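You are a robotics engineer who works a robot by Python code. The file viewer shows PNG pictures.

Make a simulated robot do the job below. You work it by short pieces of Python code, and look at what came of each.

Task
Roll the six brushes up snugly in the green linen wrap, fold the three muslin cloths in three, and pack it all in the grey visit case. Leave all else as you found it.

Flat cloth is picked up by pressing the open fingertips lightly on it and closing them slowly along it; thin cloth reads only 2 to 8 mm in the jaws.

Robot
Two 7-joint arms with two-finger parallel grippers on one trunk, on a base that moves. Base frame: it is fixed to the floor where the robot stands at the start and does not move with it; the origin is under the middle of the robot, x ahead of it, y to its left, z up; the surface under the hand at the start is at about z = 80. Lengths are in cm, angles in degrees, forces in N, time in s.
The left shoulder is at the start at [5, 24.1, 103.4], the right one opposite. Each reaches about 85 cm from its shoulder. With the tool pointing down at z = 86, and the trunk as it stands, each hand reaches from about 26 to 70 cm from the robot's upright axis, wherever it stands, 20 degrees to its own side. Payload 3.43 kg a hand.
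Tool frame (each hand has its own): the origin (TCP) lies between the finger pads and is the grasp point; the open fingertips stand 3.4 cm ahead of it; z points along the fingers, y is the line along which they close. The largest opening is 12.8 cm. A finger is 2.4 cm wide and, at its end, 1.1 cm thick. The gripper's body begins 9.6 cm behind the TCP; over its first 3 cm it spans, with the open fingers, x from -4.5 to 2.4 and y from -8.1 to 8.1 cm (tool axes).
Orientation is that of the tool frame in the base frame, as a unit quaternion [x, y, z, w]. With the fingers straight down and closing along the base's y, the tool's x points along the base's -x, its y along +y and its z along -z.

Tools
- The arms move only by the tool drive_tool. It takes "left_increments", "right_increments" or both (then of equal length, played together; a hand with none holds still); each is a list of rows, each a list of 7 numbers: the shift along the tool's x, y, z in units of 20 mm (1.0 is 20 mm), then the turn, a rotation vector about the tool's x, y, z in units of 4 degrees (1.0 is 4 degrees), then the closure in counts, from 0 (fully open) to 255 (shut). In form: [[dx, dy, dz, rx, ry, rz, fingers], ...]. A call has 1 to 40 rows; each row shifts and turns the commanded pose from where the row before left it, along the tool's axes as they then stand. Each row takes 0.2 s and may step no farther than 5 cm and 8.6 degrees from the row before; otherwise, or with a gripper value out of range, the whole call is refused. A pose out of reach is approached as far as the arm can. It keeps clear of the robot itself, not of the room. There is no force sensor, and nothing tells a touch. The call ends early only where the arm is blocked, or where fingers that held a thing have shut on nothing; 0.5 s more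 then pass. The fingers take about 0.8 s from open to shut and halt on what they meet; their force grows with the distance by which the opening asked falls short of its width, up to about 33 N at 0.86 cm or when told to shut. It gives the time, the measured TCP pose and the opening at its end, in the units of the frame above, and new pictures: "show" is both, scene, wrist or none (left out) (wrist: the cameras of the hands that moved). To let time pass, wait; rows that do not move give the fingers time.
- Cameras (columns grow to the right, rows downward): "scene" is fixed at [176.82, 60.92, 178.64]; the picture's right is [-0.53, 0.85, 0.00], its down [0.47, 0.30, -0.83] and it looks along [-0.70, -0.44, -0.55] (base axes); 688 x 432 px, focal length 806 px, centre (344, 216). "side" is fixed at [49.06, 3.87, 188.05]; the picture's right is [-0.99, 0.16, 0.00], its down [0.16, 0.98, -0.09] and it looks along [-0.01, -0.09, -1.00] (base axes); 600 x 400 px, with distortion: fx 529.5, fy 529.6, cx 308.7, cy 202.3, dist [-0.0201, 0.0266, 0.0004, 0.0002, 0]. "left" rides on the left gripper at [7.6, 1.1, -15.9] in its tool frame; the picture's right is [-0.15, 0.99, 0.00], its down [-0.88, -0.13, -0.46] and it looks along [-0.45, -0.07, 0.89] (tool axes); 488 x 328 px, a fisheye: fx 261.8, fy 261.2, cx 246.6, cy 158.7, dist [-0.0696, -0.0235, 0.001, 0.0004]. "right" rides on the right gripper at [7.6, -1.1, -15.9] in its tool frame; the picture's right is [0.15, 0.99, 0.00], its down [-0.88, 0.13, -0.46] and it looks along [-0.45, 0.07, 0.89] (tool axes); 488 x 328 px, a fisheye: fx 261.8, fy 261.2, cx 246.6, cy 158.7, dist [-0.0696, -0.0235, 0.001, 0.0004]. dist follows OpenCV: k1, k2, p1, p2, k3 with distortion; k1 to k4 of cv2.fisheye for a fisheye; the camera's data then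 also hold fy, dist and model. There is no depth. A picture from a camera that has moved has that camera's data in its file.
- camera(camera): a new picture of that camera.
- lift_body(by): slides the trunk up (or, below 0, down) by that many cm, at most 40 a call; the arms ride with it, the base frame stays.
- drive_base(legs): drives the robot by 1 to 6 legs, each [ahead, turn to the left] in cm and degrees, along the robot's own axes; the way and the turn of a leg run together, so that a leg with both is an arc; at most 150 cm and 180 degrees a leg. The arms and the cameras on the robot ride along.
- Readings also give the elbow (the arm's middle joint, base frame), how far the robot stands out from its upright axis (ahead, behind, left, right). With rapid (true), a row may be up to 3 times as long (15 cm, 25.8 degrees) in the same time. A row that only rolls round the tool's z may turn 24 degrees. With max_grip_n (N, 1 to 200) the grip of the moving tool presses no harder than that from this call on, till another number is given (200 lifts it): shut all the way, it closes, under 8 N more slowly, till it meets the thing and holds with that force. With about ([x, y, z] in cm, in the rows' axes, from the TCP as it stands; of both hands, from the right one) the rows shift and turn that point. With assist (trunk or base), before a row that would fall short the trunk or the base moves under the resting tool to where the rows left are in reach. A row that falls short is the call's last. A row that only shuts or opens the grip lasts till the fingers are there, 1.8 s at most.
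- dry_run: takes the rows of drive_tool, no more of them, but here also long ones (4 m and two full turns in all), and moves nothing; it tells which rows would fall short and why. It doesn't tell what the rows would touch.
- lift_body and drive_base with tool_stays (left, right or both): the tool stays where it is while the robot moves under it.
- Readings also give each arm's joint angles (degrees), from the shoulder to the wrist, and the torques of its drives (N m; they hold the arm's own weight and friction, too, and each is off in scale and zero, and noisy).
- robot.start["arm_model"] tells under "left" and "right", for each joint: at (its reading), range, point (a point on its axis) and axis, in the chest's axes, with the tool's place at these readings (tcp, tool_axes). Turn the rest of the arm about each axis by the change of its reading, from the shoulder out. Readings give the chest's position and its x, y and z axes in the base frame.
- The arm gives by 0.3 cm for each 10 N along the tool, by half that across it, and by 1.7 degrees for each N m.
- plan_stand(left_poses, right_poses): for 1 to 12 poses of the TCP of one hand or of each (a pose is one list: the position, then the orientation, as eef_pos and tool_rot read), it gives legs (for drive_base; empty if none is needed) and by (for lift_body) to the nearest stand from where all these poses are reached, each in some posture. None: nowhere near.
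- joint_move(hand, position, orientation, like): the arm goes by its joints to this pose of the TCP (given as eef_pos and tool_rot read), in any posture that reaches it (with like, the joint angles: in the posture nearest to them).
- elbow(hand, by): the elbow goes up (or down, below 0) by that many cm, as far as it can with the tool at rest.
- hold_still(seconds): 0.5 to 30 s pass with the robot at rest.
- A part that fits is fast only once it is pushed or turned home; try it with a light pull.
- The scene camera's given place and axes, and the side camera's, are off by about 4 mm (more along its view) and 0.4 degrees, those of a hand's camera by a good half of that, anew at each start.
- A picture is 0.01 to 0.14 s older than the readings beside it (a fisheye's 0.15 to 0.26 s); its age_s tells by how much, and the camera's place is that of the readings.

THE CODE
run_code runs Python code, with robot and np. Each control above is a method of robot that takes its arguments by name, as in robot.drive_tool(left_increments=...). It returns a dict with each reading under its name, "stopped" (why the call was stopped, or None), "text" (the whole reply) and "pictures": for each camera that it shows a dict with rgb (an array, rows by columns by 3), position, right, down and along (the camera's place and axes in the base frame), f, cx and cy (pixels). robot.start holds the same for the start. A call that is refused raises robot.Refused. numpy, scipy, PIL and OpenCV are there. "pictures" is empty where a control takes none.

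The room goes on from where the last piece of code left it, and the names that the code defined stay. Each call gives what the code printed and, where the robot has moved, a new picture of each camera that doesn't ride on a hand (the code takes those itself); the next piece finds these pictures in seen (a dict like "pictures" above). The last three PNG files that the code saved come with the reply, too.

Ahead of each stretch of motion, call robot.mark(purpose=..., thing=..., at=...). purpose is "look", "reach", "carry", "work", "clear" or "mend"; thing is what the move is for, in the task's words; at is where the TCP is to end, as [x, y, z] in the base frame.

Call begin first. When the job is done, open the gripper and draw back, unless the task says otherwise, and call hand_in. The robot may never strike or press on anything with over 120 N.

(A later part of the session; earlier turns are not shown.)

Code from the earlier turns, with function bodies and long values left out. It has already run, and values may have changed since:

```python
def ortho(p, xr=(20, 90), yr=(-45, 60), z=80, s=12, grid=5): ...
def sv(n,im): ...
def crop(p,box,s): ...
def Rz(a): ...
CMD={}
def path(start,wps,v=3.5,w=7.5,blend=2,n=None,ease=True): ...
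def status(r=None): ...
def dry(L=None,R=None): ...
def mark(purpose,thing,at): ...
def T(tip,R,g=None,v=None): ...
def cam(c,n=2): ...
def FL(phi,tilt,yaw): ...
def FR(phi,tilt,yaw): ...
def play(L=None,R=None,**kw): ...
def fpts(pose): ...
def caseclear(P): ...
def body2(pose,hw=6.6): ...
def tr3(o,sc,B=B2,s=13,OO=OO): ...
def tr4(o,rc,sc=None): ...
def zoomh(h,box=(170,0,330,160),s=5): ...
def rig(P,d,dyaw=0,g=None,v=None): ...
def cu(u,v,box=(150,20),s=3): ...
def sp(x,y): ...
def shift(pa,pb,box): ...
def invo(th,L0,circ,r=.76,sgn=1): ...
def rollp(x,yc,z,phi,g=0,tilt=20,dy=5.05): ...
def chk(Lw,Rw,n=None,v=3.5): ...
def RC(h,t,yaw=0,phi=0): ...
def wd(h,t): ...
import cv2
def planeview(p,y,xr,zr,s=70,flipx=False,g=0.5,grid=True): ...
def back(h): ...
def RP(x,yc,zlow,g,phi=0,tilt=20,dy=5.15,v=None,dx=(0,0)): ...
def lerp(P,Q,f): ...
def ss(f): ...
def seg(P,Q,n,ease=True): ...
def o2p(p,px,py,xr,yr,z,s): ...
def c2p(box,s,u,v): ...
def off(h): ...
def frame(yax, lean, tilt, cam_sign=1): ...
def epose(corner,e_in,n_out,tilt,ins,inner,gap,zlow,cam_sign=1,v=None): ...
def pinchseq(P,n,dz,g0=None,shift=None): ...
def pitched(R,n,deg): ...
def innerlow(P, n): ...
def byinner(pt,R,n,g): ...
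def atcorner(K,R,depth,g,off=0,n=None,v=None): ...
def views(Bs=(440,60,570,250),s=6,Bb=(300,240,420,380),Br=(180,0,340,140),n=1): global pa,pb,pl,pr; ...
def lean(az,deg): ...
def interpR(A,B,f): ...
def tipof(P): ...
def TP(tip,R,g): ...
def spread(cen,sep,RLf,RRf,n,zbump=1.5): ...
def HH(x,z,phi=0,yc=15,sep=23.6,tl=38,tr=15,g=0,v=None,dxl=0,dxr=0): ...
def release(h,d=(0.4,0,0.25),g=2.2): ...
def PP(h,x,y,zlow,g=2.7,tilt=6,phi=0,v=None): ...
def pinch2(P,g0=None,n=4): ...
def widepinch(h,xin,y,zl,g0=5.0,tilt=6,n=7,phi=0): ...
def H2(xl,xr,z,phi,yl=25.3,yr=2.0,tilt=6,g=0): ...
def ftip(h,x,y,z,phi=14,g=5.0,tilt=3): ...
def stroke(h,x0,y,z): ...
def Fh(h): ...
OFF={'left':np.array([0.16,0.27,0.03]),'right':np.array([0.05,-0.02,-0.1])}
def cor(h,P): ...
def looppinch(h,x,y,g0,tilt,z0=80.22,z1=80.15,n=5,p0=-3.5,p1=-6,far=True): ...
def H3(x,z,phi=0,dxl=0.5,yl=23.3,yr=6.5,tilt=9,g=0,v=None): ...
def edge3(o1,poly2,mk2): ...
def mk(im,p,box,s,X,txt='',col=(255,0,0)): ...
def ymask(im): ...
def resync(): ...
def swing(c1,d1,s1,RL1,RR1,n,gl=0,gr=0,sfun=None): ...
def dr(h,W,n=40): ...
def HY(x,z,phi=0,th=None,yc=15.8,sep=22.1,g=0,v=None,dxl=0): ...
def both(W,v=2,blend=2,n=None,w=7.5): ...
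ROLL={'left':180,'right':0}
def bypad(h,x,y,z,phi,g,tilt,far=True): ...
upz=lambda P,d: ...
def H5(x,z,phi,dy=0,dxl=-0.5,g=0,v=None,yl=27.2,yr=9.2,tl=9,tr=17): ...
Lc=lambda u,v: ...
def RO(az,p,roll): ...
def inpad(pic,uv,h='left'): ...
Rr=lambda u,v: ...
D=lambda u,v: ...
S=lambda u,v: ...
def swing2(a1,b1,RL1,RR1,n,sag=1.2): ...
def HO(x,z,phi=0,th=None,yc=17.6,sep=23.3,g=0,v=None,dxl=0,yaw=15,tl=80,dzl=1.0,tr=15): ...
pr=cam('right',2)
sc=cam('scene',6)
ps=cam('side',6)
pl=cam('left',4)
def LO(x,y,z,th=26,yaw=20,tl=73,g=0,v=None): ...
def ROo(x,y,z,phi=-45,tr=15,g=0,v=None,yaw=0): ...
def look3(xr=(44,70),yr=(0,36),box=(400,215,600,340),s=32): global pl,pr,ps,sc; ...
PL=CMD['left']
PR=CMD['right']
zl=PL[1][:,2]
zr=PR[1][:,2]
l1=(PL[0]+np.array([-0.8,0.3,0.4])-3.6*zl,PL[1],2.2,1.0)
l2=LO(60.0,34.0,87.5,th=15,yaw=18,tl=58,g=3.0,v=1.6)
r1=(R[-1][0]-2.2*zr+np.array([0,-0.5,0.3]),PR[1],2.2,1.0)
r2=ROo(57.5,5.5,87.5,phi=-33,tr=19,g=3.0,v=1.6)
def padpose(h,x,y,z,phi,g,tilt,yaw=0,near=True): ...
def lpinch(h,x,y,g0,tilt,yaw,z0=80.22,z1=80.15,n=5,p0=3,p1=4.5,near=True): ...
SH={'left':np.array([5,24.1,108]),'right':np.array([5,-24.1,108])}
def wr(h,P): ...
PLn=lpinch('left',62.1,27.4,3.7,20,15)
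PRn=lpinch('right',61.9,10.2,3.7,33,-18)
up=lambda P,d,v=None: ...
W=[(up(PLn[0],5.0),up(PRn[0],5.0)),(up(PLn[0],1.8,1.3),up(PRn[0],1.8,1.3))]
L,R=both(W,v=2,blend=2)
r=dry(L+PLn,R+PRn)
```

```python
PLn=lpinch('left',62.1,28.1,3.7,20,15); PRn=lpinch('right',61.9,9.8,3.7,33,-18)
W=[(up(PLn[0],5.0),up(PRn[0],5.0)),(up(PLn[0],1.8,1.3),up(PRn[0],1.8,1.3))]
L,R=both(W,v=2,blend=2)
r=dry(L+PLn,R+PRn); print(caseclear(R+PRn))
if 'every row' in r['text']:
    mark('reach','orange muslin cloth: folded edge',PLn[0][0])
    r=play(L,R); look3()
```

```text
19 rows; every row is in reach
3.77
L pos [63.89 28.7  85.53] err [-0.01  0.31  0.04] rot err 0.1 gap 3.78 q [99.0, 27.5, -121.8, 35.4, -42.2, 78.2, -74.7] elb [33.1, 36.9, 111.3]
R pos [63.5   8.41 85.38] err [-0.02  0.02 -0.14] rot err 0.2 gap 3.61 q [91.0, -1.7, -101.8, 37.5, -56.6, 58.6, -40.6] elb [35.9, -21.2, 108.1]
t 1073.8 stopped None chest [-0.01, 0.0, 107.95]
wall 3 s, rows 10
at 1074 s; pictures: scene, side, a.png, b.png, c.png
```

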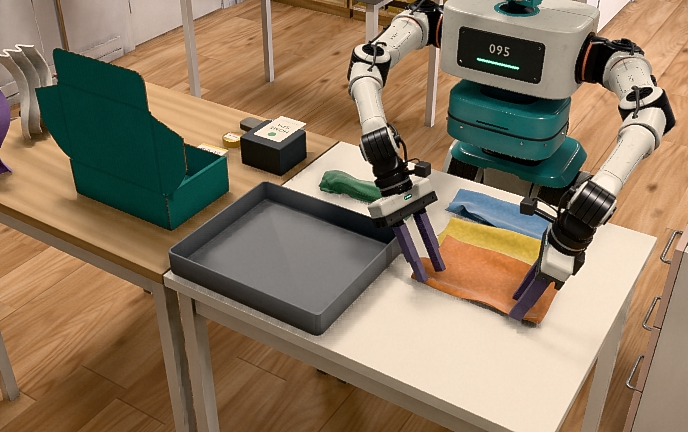

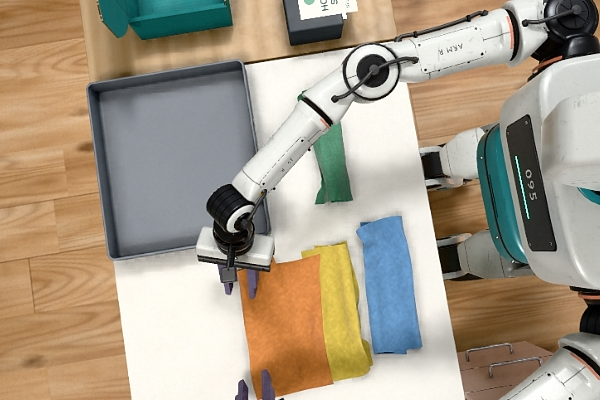

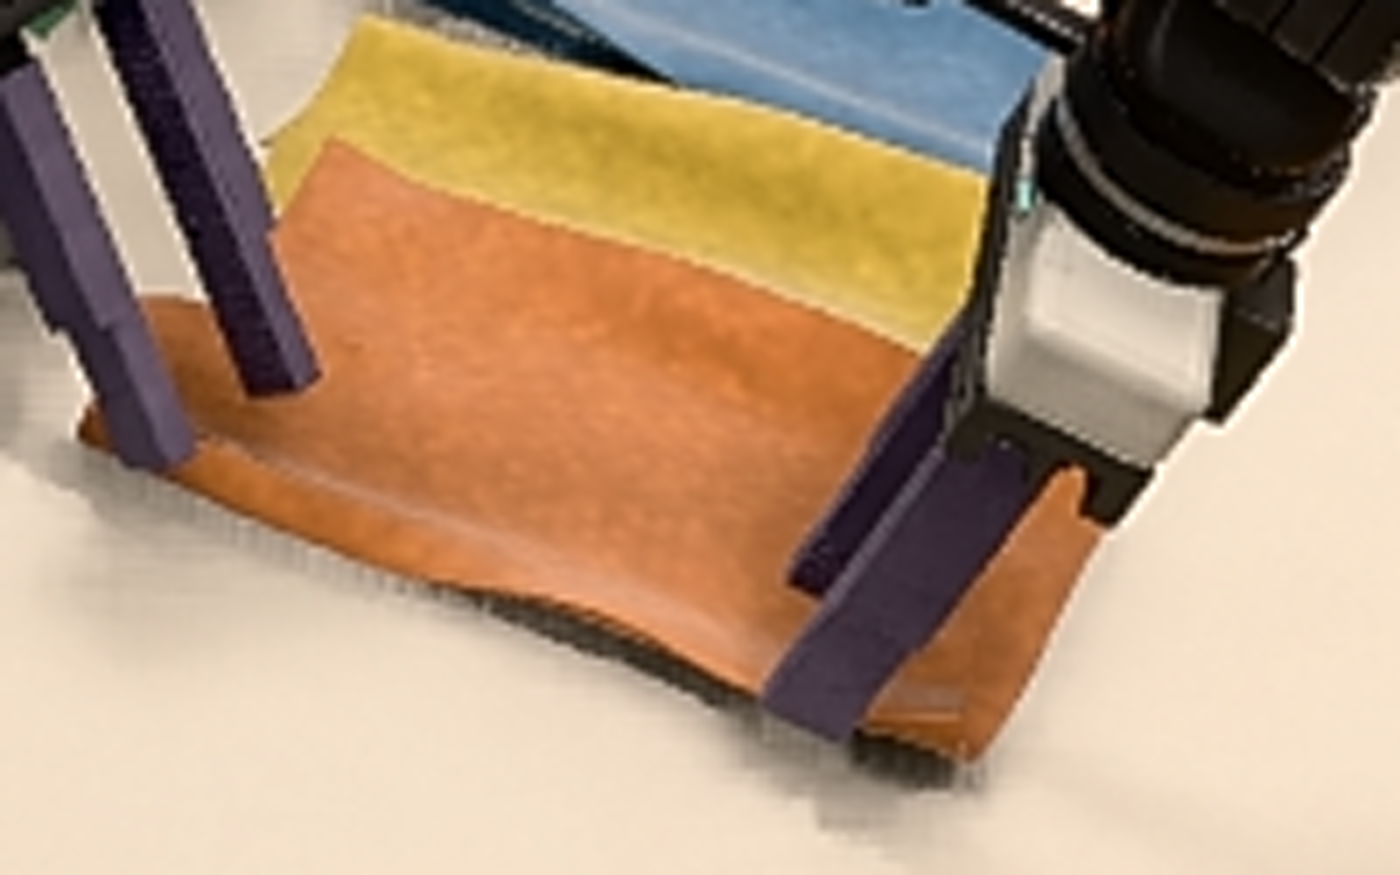

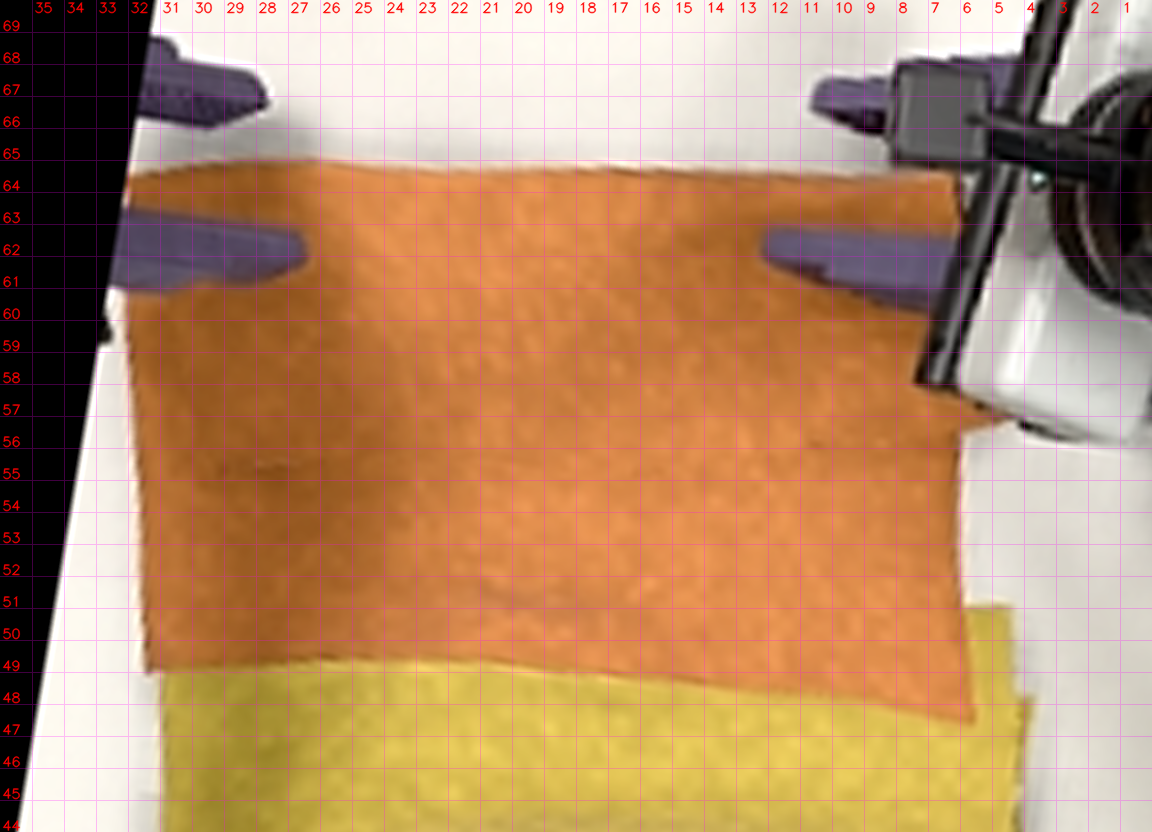

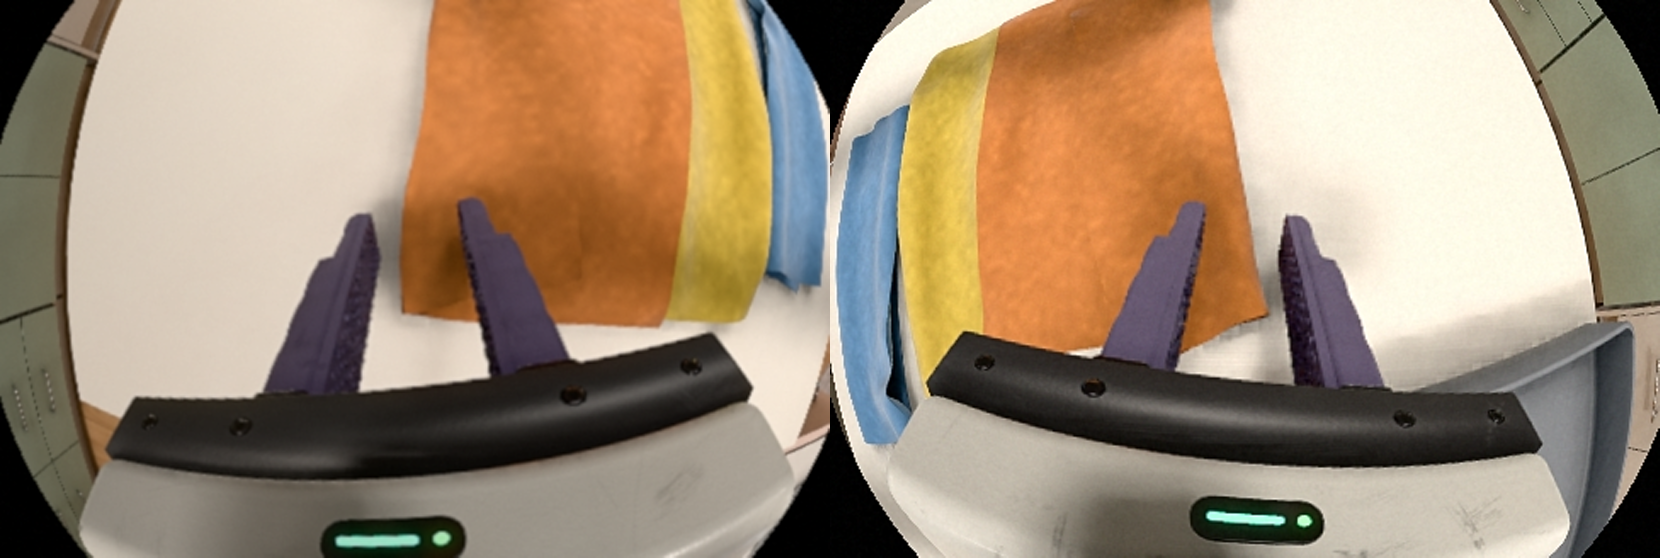

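```python
L=[up(PLn[0],0.9),up(PLn[0],0.3),PLn[0]]+PLn
R=[up(PRn[0],0.9),up(PRn[0],0.3),PRn[0]]+PRn
L+= [L[-1]]; R+=[R[-1]]
mark('reach','orange muslin cloth: folded edge',PLn[-1][0])
r=play(L,R); look3()
```

```text
L pos [62.48 28.23 83.79] err [0.06 0.23 0.09] rot err 0.4 gap 0.21 q [98.6, 29.6, -121.9, 40.7, -42.9, 76.3, -72.5] elb [32.6, 37.9, 111.1]
R pos [62.09  8.79 83.67] err [ 0.03 -0.07 -0.06] rot err 0.3 gap 0.21 q [89.8, -0.1, -102.3, 41.9, -57.1, 56.4, -38.1] elb [36.0, -22.1, 107.4]
t 1076.4 stopped None chest [-0.02, -0.03, 107.95]
wall 12 s, rows 13
at 1076 s; pictures: scene, side, a.png, b.png, c.png
```

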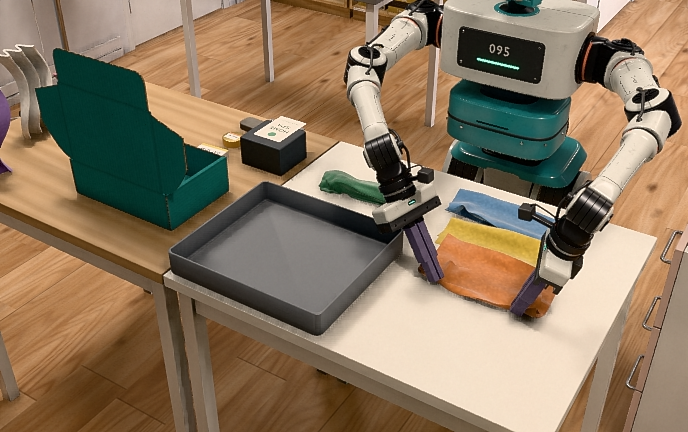

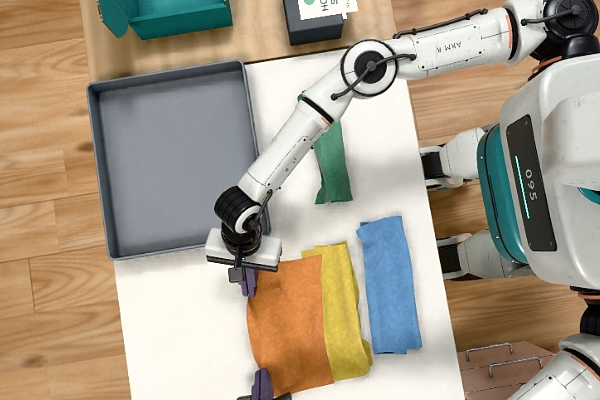

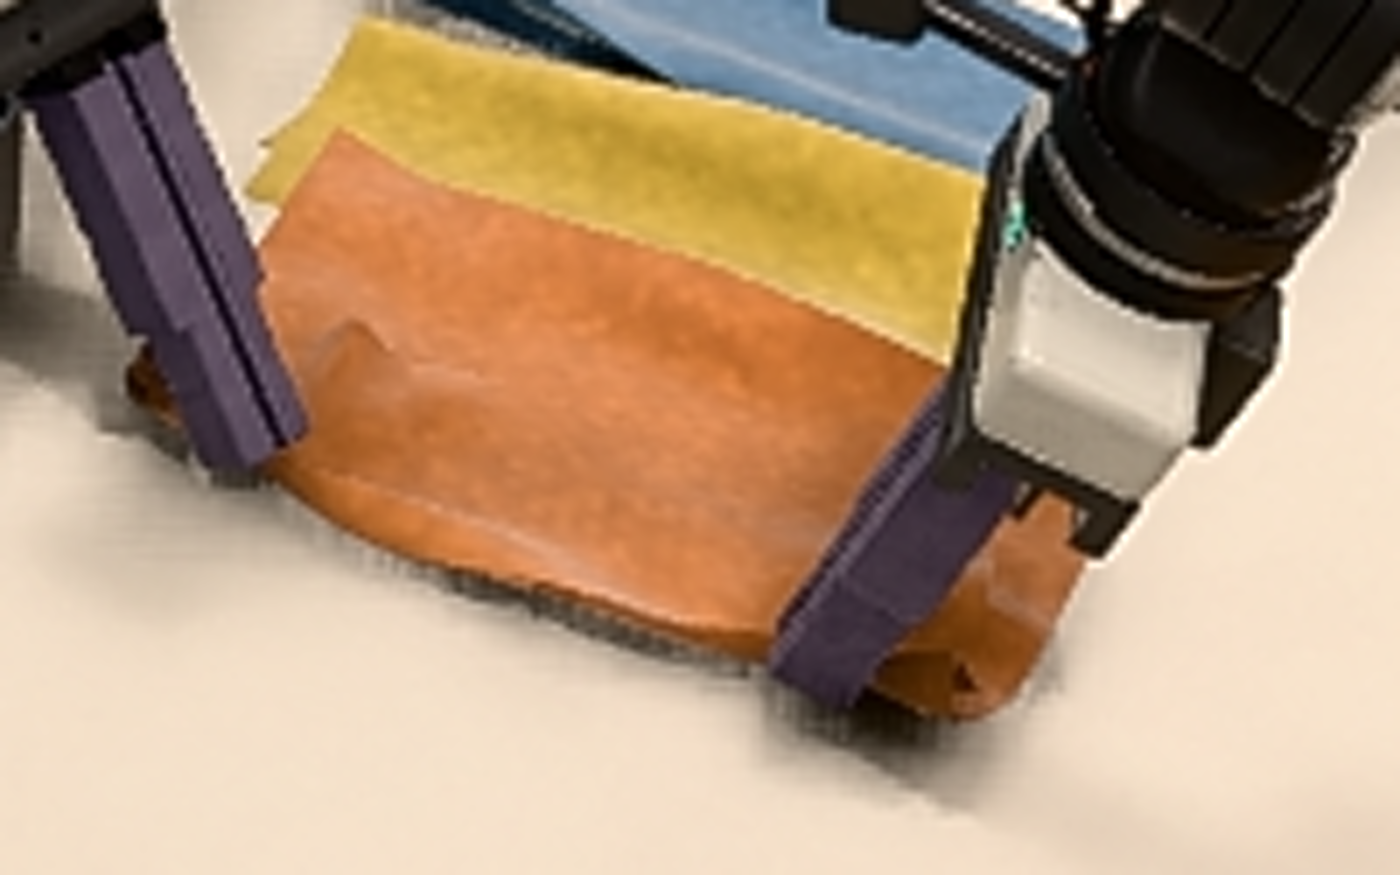

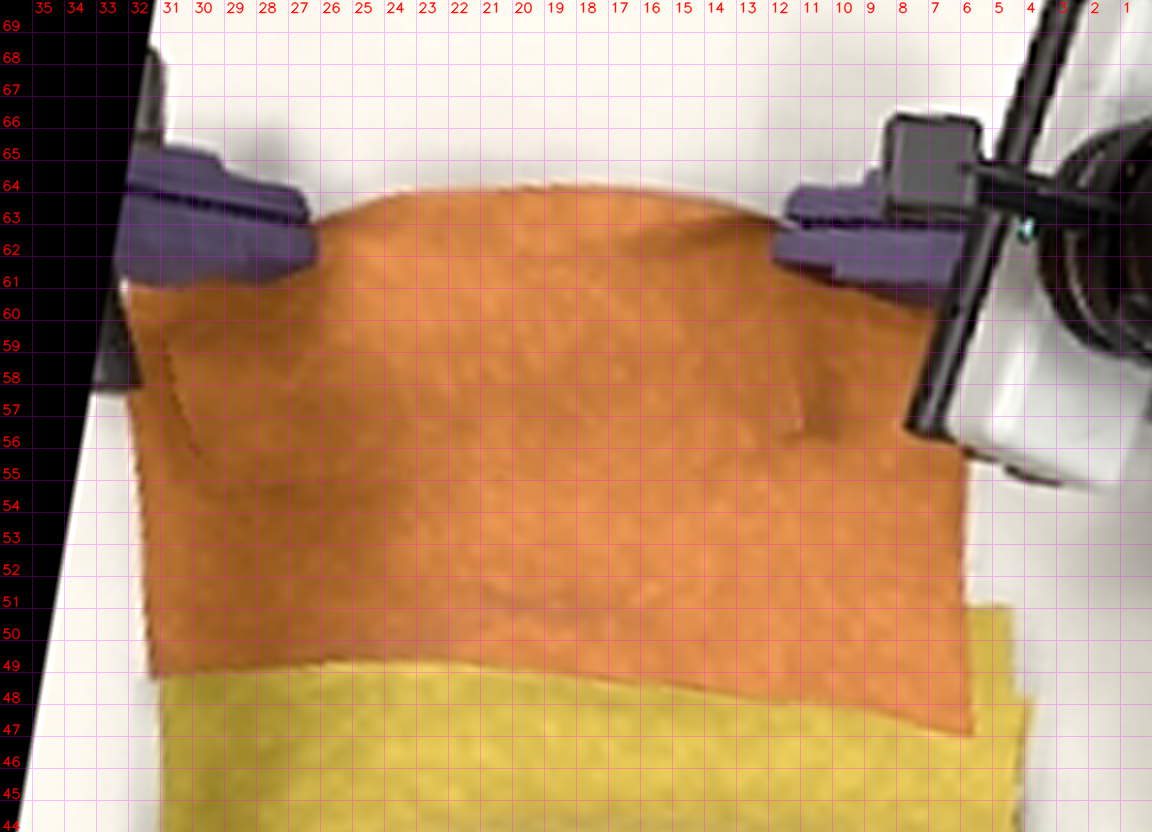

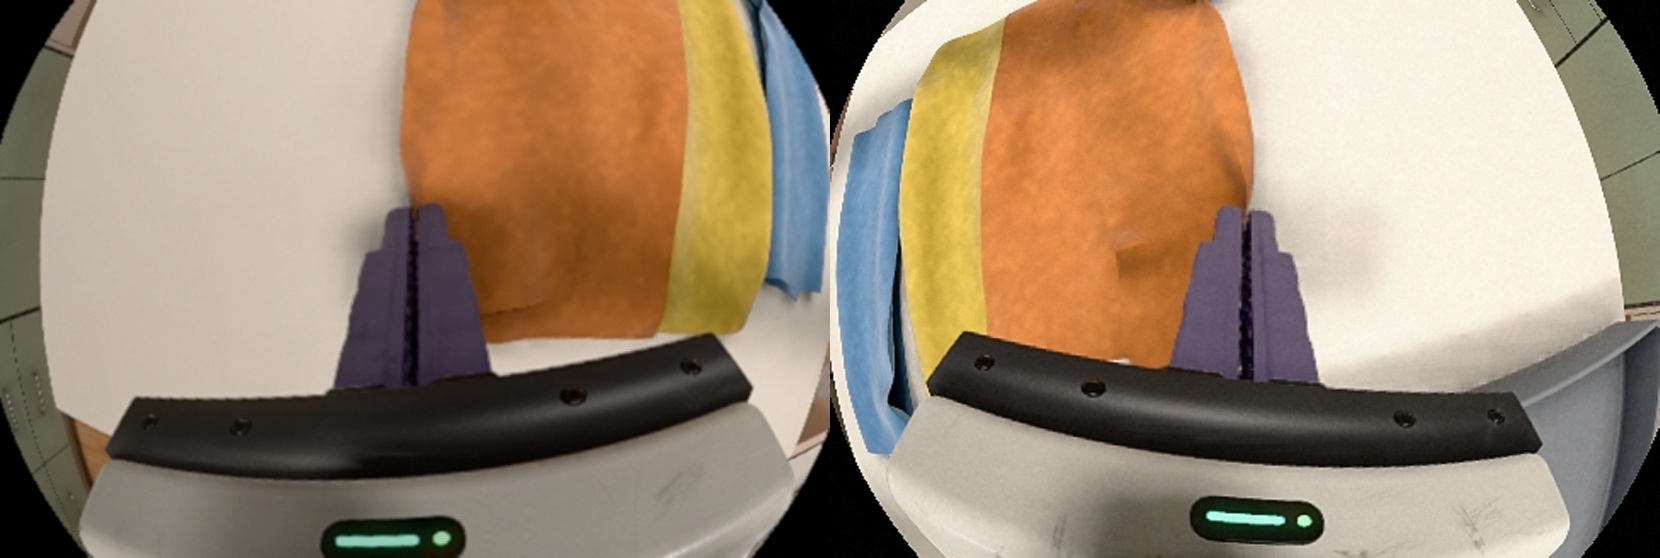

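```python
tL=tipof(CMD['left'])+OFF['left']; tR=tipof(CMD['right'])+OFF['right']; print(tL,tR)
def HG(x,z,phi,yawl=0,yawr=0,tl=20,tr=33,yl=27.0,yr=10.7,dxl=0,dzl=0.25,dzr=0.5,g=0,v=None,dy=0):
    a=cor('left',T((x+dxl,yl+dy,z+dzl),Rz(yawl)@FL(phi,tl,0),g)); b=cor('right',T((x,yr+dy,z+dzr),Rz(yawr)@FR(phi,tr,0),g))
    return (a+(v,),b+(v,)) if v else (a,b)
k=dict(yl=tL[1]+0.15,yr=tR[1]-0.15)
W=[HG(61.6,82.9,2,12,-14,**k),HG(59.8,85.9,-3,7,-9,tr=31,**k),HG(56.2,87.4,-12,3,-4,tr=29,tl=19,dy=-0.1,**k),HG(52.3,86.3,-23,0,0,tr=28,tl=18,dy=-0.2,dxl=-0.2,**k),
   HG(50.0,84.4,-30,0,0,tr=28,tl=18,dy=-0.3,dxl=-0.2,**k),HG(49.1,82.8,-35,0,0,tr=28,tl=18,dy=-0.35,dxl=-0.2,**k)]
L,R=both(W,v=1.4,blend=2)
r=dry(L,R); print(caseclear(R),[wr('left',p) for p in L[::3]],[wr('right',p) for p in R[::3]])
if 'every row' in r['text']:
    mark('work','orange muslin cloth: second fold',L[-1][0])
    r=play(L,R); look3(xr=(38,66),box=(400,205,600,330))
```

```text
[62.64 27.08 80.54] [62.47 10.67 80.78]
17 rows; every row is in reach
4.12 [58.1, 55.5, 50.5, 43.6, 36.7, 31.6] [58.3, 56.7, 53.3, 47.8, 42.0, 37.9]
L pos [46.94 27.97 85.8 ] err [0.05 0.31 0.13] rot err 0.5 gap 0.21 q [114.0, 80.6, -123.6, 125.5, -105.3, 42.6, -45.4] elb [11.6, 54.4, 109.6]
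R pos [47.25  8.59 85.7 ] err [-0.08 -0.01 -0.16] rot err 0.3 gap 0.21 q [112.3, 10.4, -122.2, 111.8, -133.0, 38.8, 31.7] elb [33.9, -28.1, 118.6]
t 1080.2 stopped None chest [-0.0, -0.0, 107.93]
wall 23 s, rows 17
at 1080 s; pictures: scene, side, a.png, b.png, c.png
```

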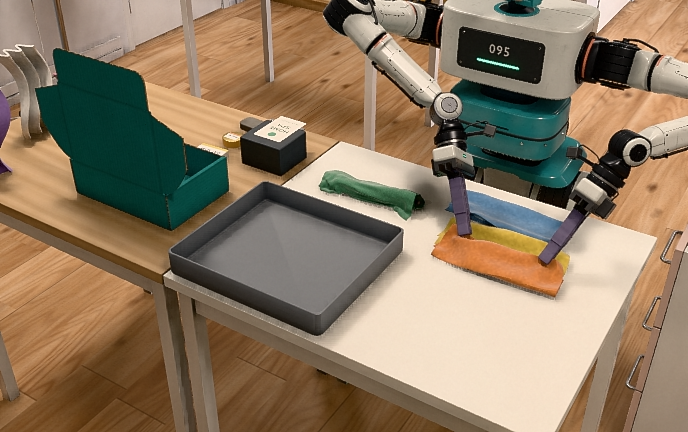

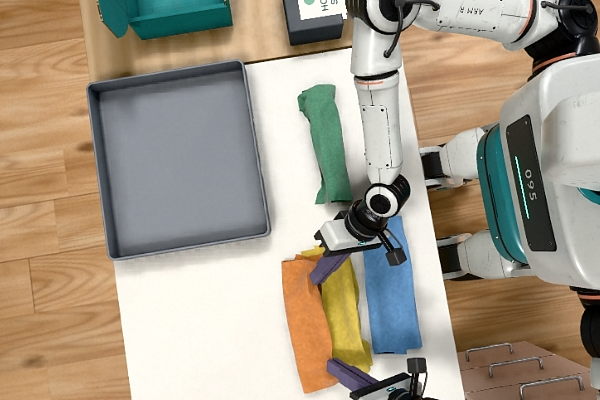

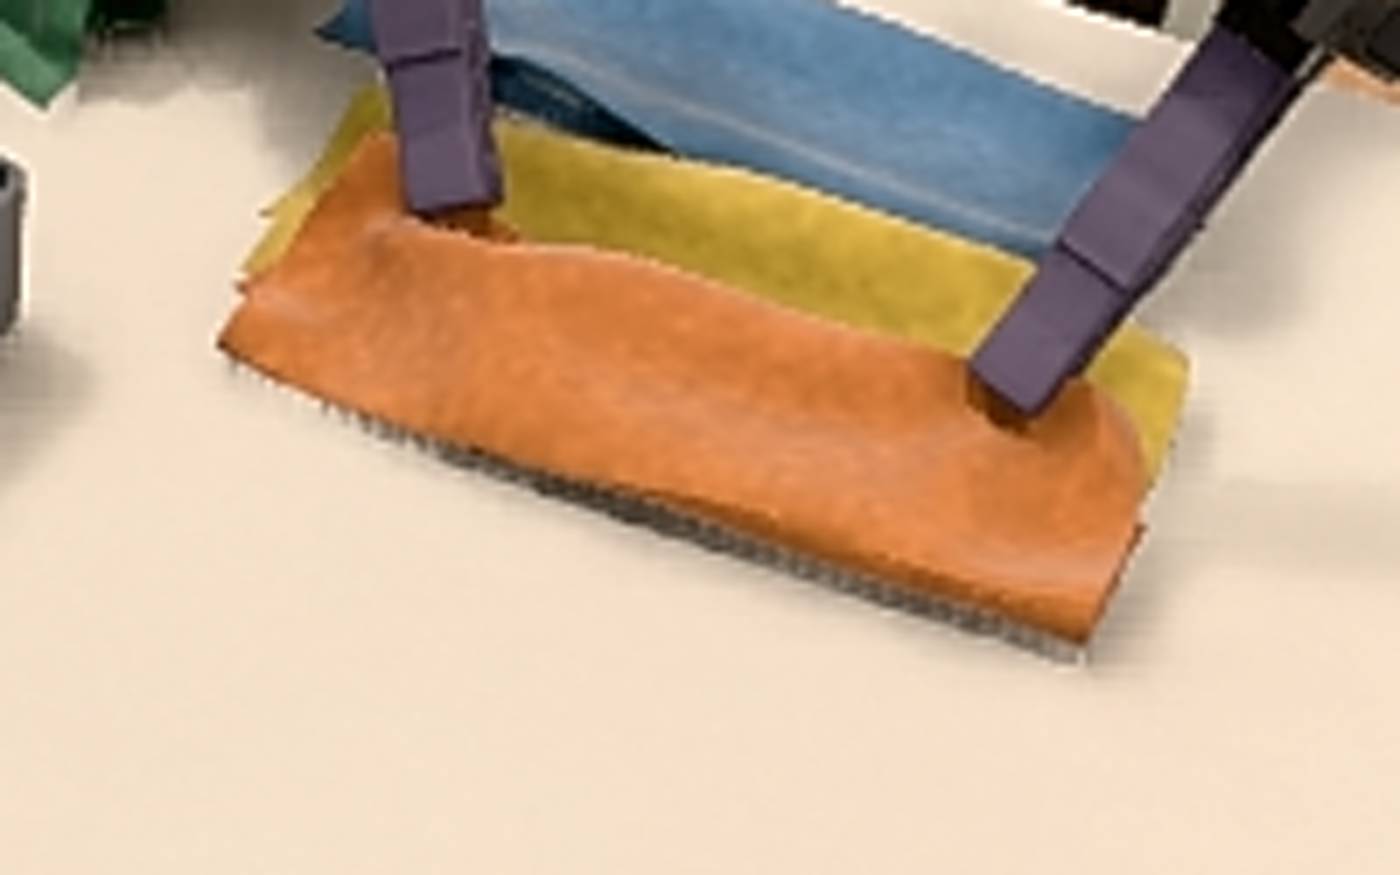

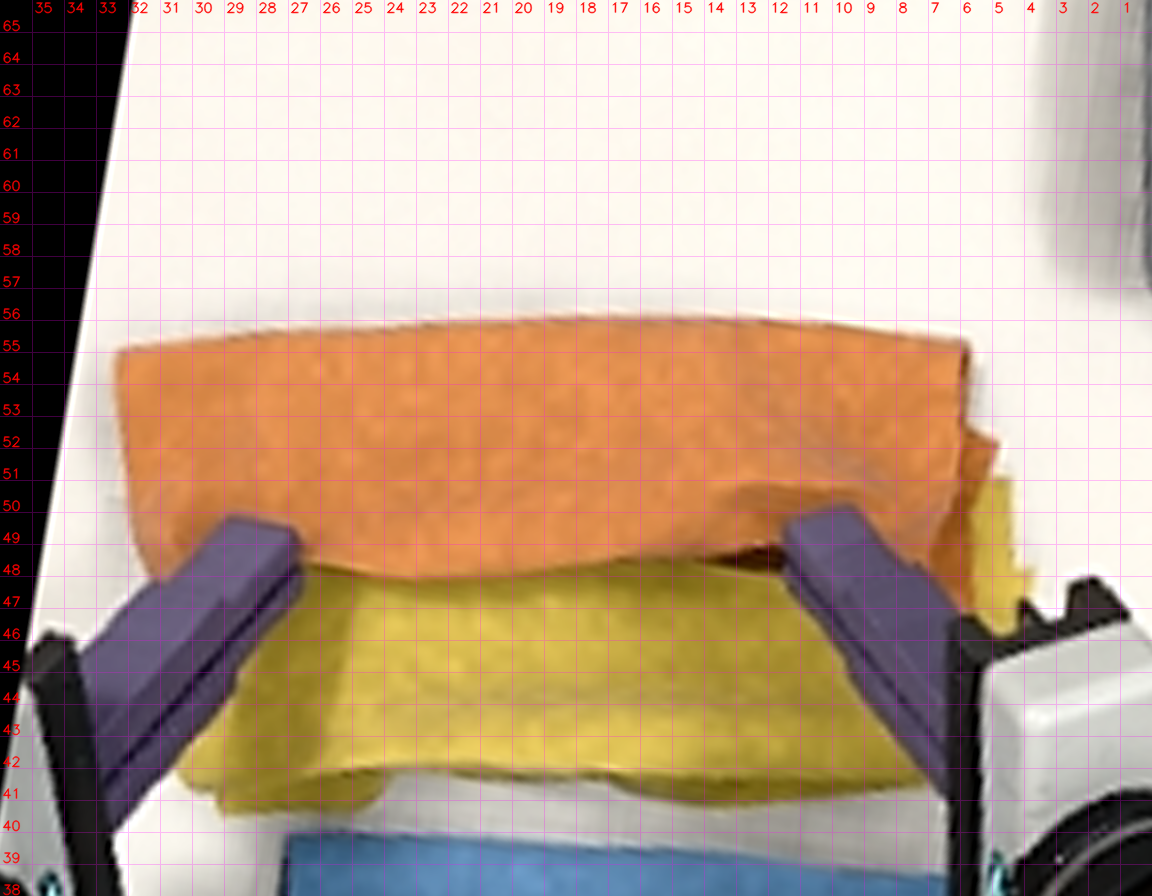

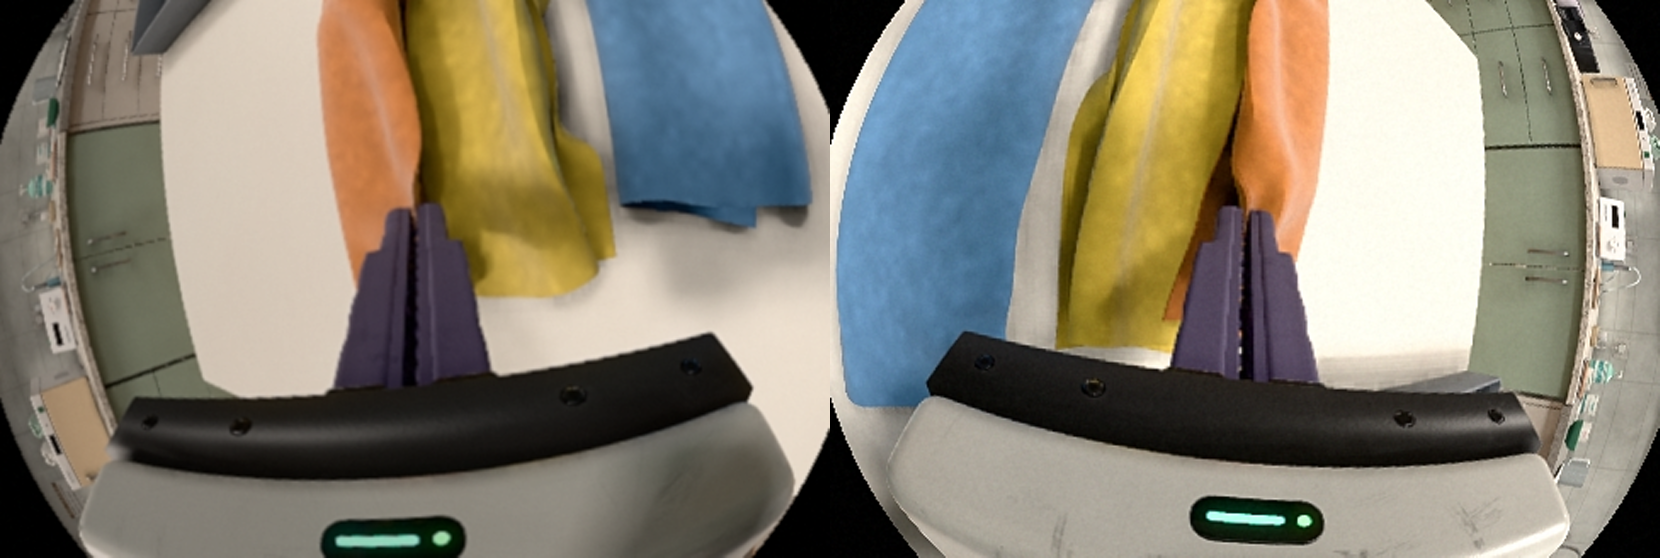

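```python
L=release('left',d=(-0.4,0,0.3)); R=release('right',d=(-0.4,0,0.3))
zl=L[-1][1][:,2]; zr=R[-1][1][:,2]
l1=(L[-1][0]-2.5*zl+np.array([-0.3,0,0.2]),L[-1][1],2.2,1.1); r1=(R[-1][0]-2.5*zr+np.array([-0.3,0,0.2]),R[-1][1],2.2,1.1)
l2=cor('left',T((47.5,30.5,89.0),FL(-22,20,0),3.5)); r2=cor('right',T((47.5,7.0,89.0),FR(-22,26,0),3.5))
n=max(len(path(L[-1],[l1,l2],v=1.7)),len(path(R[-1],[r1,r2],v=1.7)))
L+=path(L[-1],[l1,l2],v=1.7,n=n); R+=path(R[-1],[r1,r2],v=1.7,n=n)
r=dry(L,R)
if 'every row' in r['text']:
    mark('clear','orange muslin cloth',L[-1][0])
    r=play(L,R); look3(xr=(38,66),box=(400,205,600,330))
```

```text
12 rows; every row is in reach
L pos [46.16 31.74 92.06] err [0.02 0.35 0.13] rot err 0.4 gap 3.4 q [121.0, 79.8, -115.4, 113.3, -76.4, 64.1, -63.1] elb [11.7, 54.3, 111.0]
R pos [46.26  5.54 91.81] err [-0.05  0.01 -0.12] rot err 0.1 gap 3.4 q [125.6, 15.0, -122.3, 109.1, -85.1, 32.9, -1.5] elb [30.3, -30.5, 124.9]
t 1083.0 stopped None chest [0.01, 0.0, 108.04]
wall 11 s, rows 12
at 1083 s; pictures: scene, side, a.png, b.png, c.png
```

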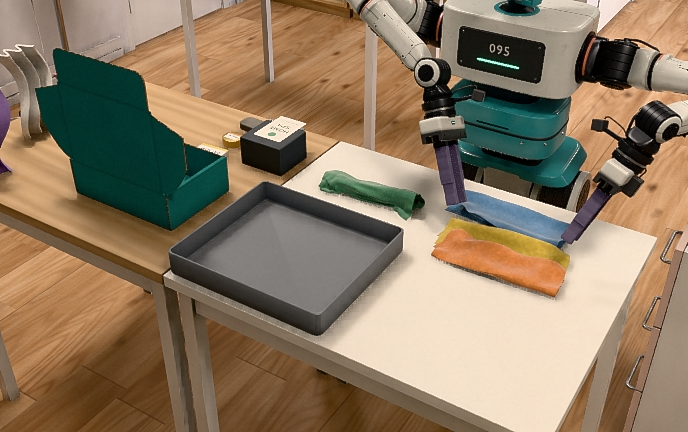

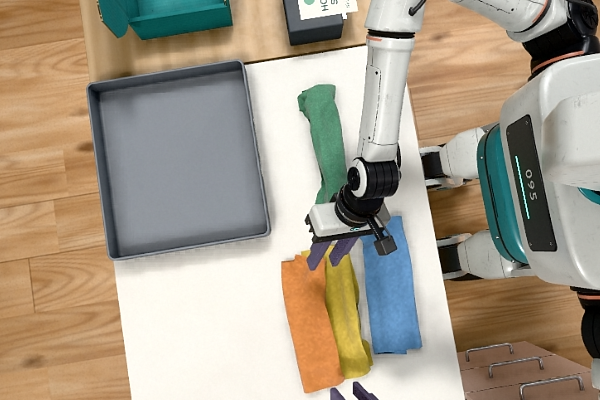

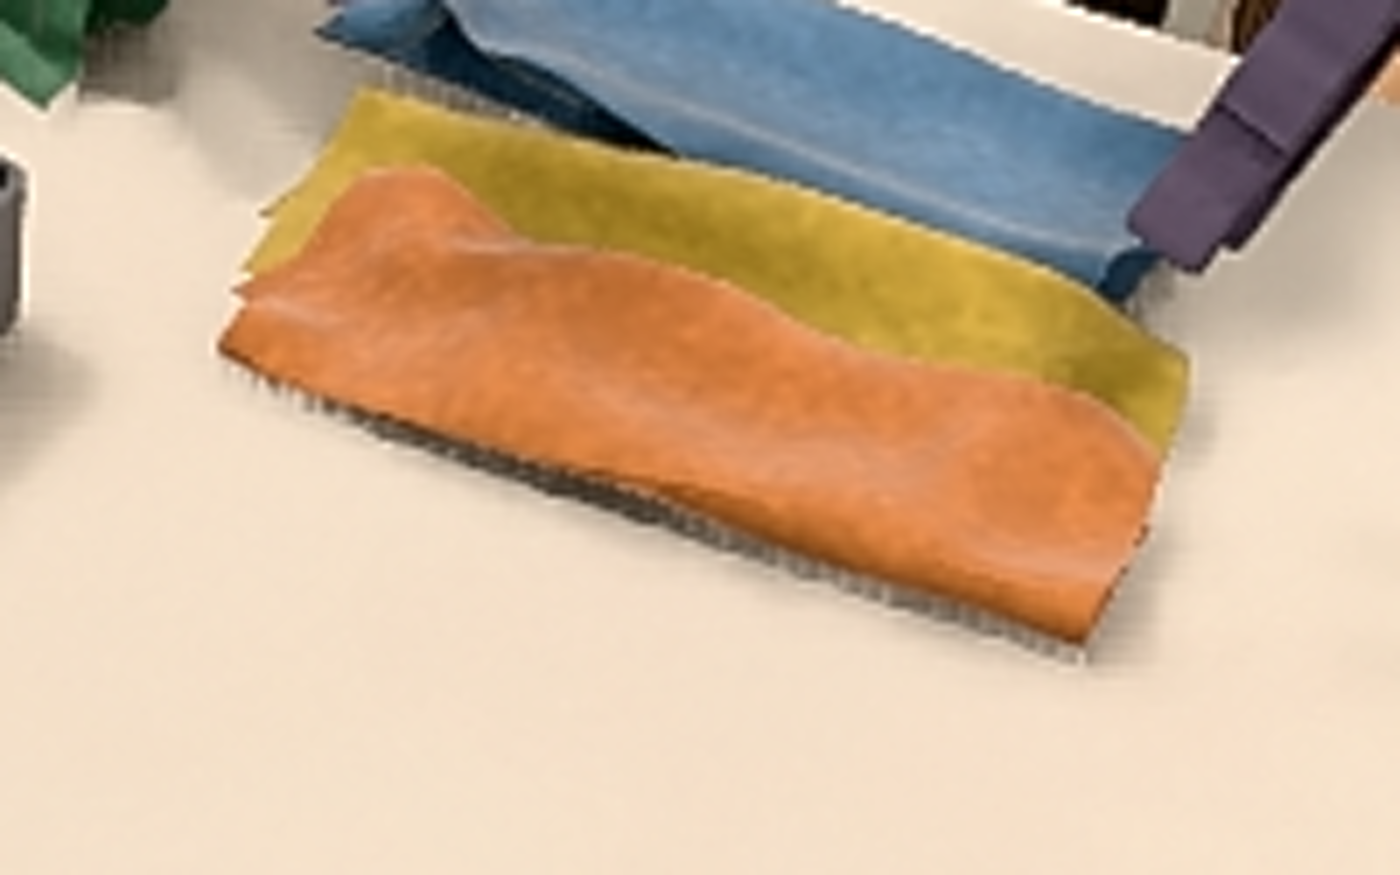

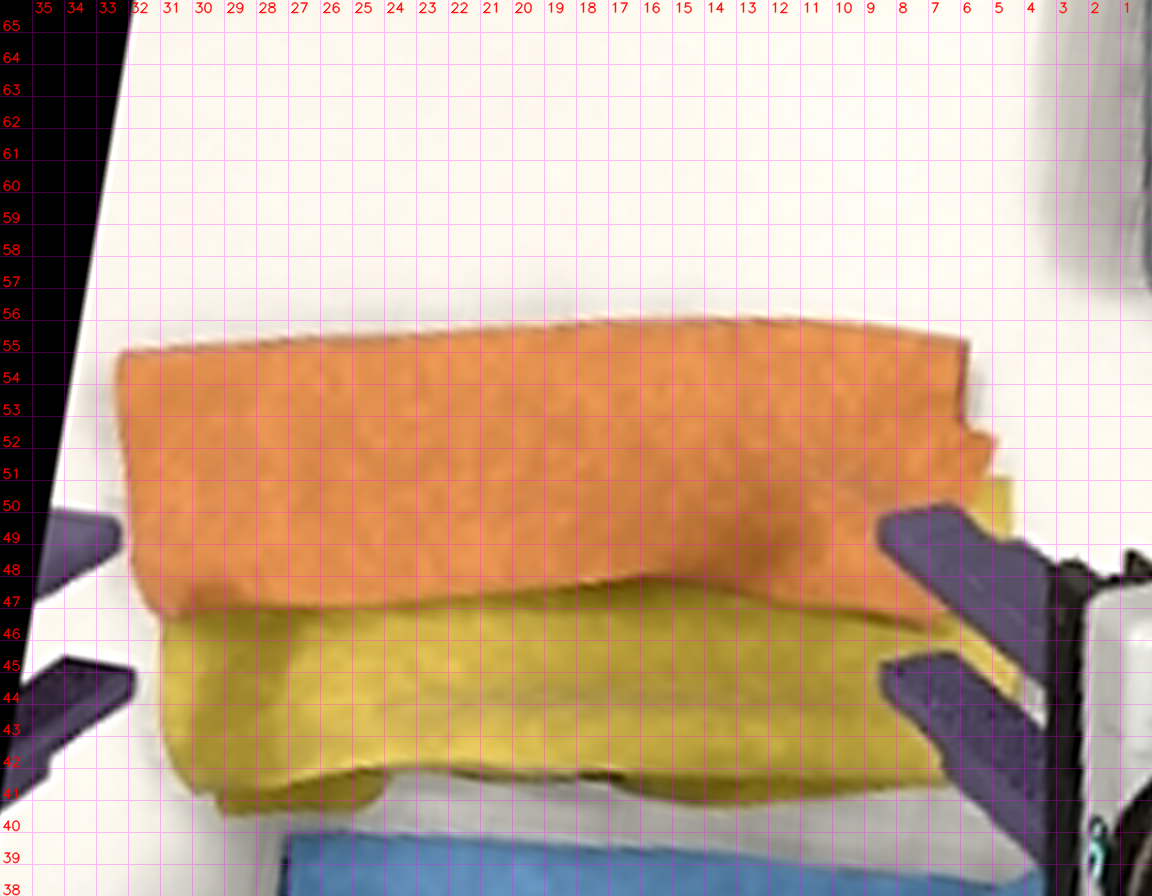

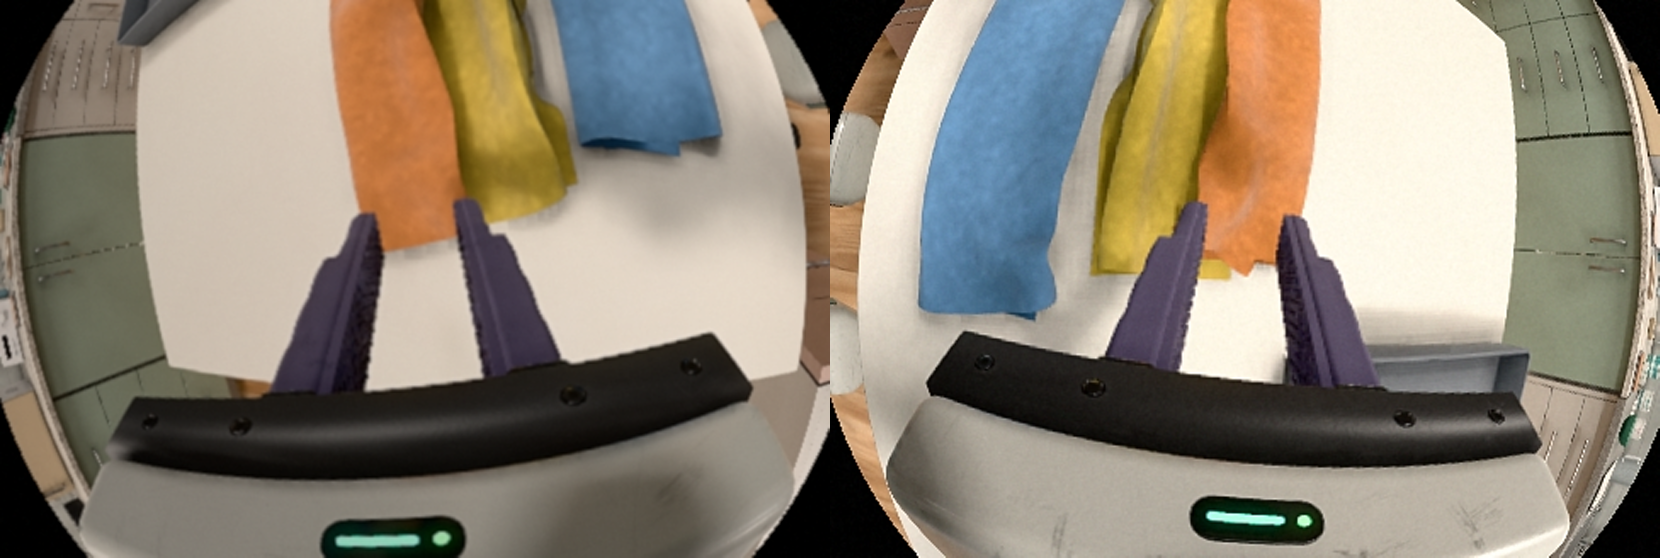

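```python
def lpinch(h,x,y,g0,tilt,yaw,z0=80.22,z1=80.15,n=5,p0=3,p1=4.5,near=True):
    out=[padpose(h,x,y,z0,p0,g0,tilt,yaw,near)]
    gs=list(np.linspace(g0,1.3,n+1)[1:])+[0.8,0.45,0.45]
    for i,g in enumerate(gs):
        f=(i+1)/len(gs); p=padpose(h,x,y,z0+(z1-z0)*f,p0+(p1-p0)*f,g,tilt,yaw,near)
        out.append((p[0],p[1],g if g>=1.29 else 0))
    return out
PLn=lpinch('left',51.7,28.4,4.9,20,0,z0=80.42,z1=80.32,n=7,p0=4,p1=6); PRn=lpinch('right',51.9,9.9,5.1,15,0,z0=80.42,z1=80.32,n=7,p0=4,p1=6)
for h,P in(('left',PLn),('right',PRn)):
    print(h,wr(h,P[0]),wr(h,P[-1]),np.round(fpts(P[0])+OFF[h],2)[np.argsort(fpts(P[0])[:,2])][:4].tolist(),caseclear(P))
W=[(up(PLn[0],5.5),up(PRn[0],5.5)),(up(PLn[0],2.6,1.3),up(PRn[0],2.6,1.3))]
L,R=both(W,v=2,blend=2)
r=dry(L+PLn,R+PRn); print(caseclear(R))
if 'every row' in r['text']:
    mark('reach','folded orange muslin cloth',PLn[0][0])
    r=play(L,R); look3(xr=(38,66),box=(400,205,600,330))
```

```text
left 52.3 51.0 [[57.69, 28.4, 80.0], [56.59, 28.4, 80.08], [51.7, 28.4, 80.42], [50.6, 28.4, 80.5]] 99
right 58.5 57.3 [[58.08, 9.9, 79.99], [56.99, 9.9, 80.06], [51.9, 9.9, 80.42], [50.8, 9.9, 80.5]] 99
21 rows; every row is in reach
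14.6
L pos [54.27 28.45 86.51] err [0.03 0.28 0.09] rot err 0.2 gap 4.91 q [105.5, 45.5, -116.1, 69.5, -53.8, 77.8, -73.3] elb [27.4, 45.0, 113.2]
R pos [54.56 10.18 86.35] err [-0.08 -0.02 -0.18] rot err 0.2 gap 5.1 q [99.5, -9.7, -110.7, 42.0, -53.7, 74.1, -43.9] elb [34.9, -17.0, 112.2]
t 1085.3 stopped None chest [0.0, 0.0, 107.9]
wall 3 s, rows 10
at 1085 s; pictures: scene, side, a.png, b.png, c.png
```

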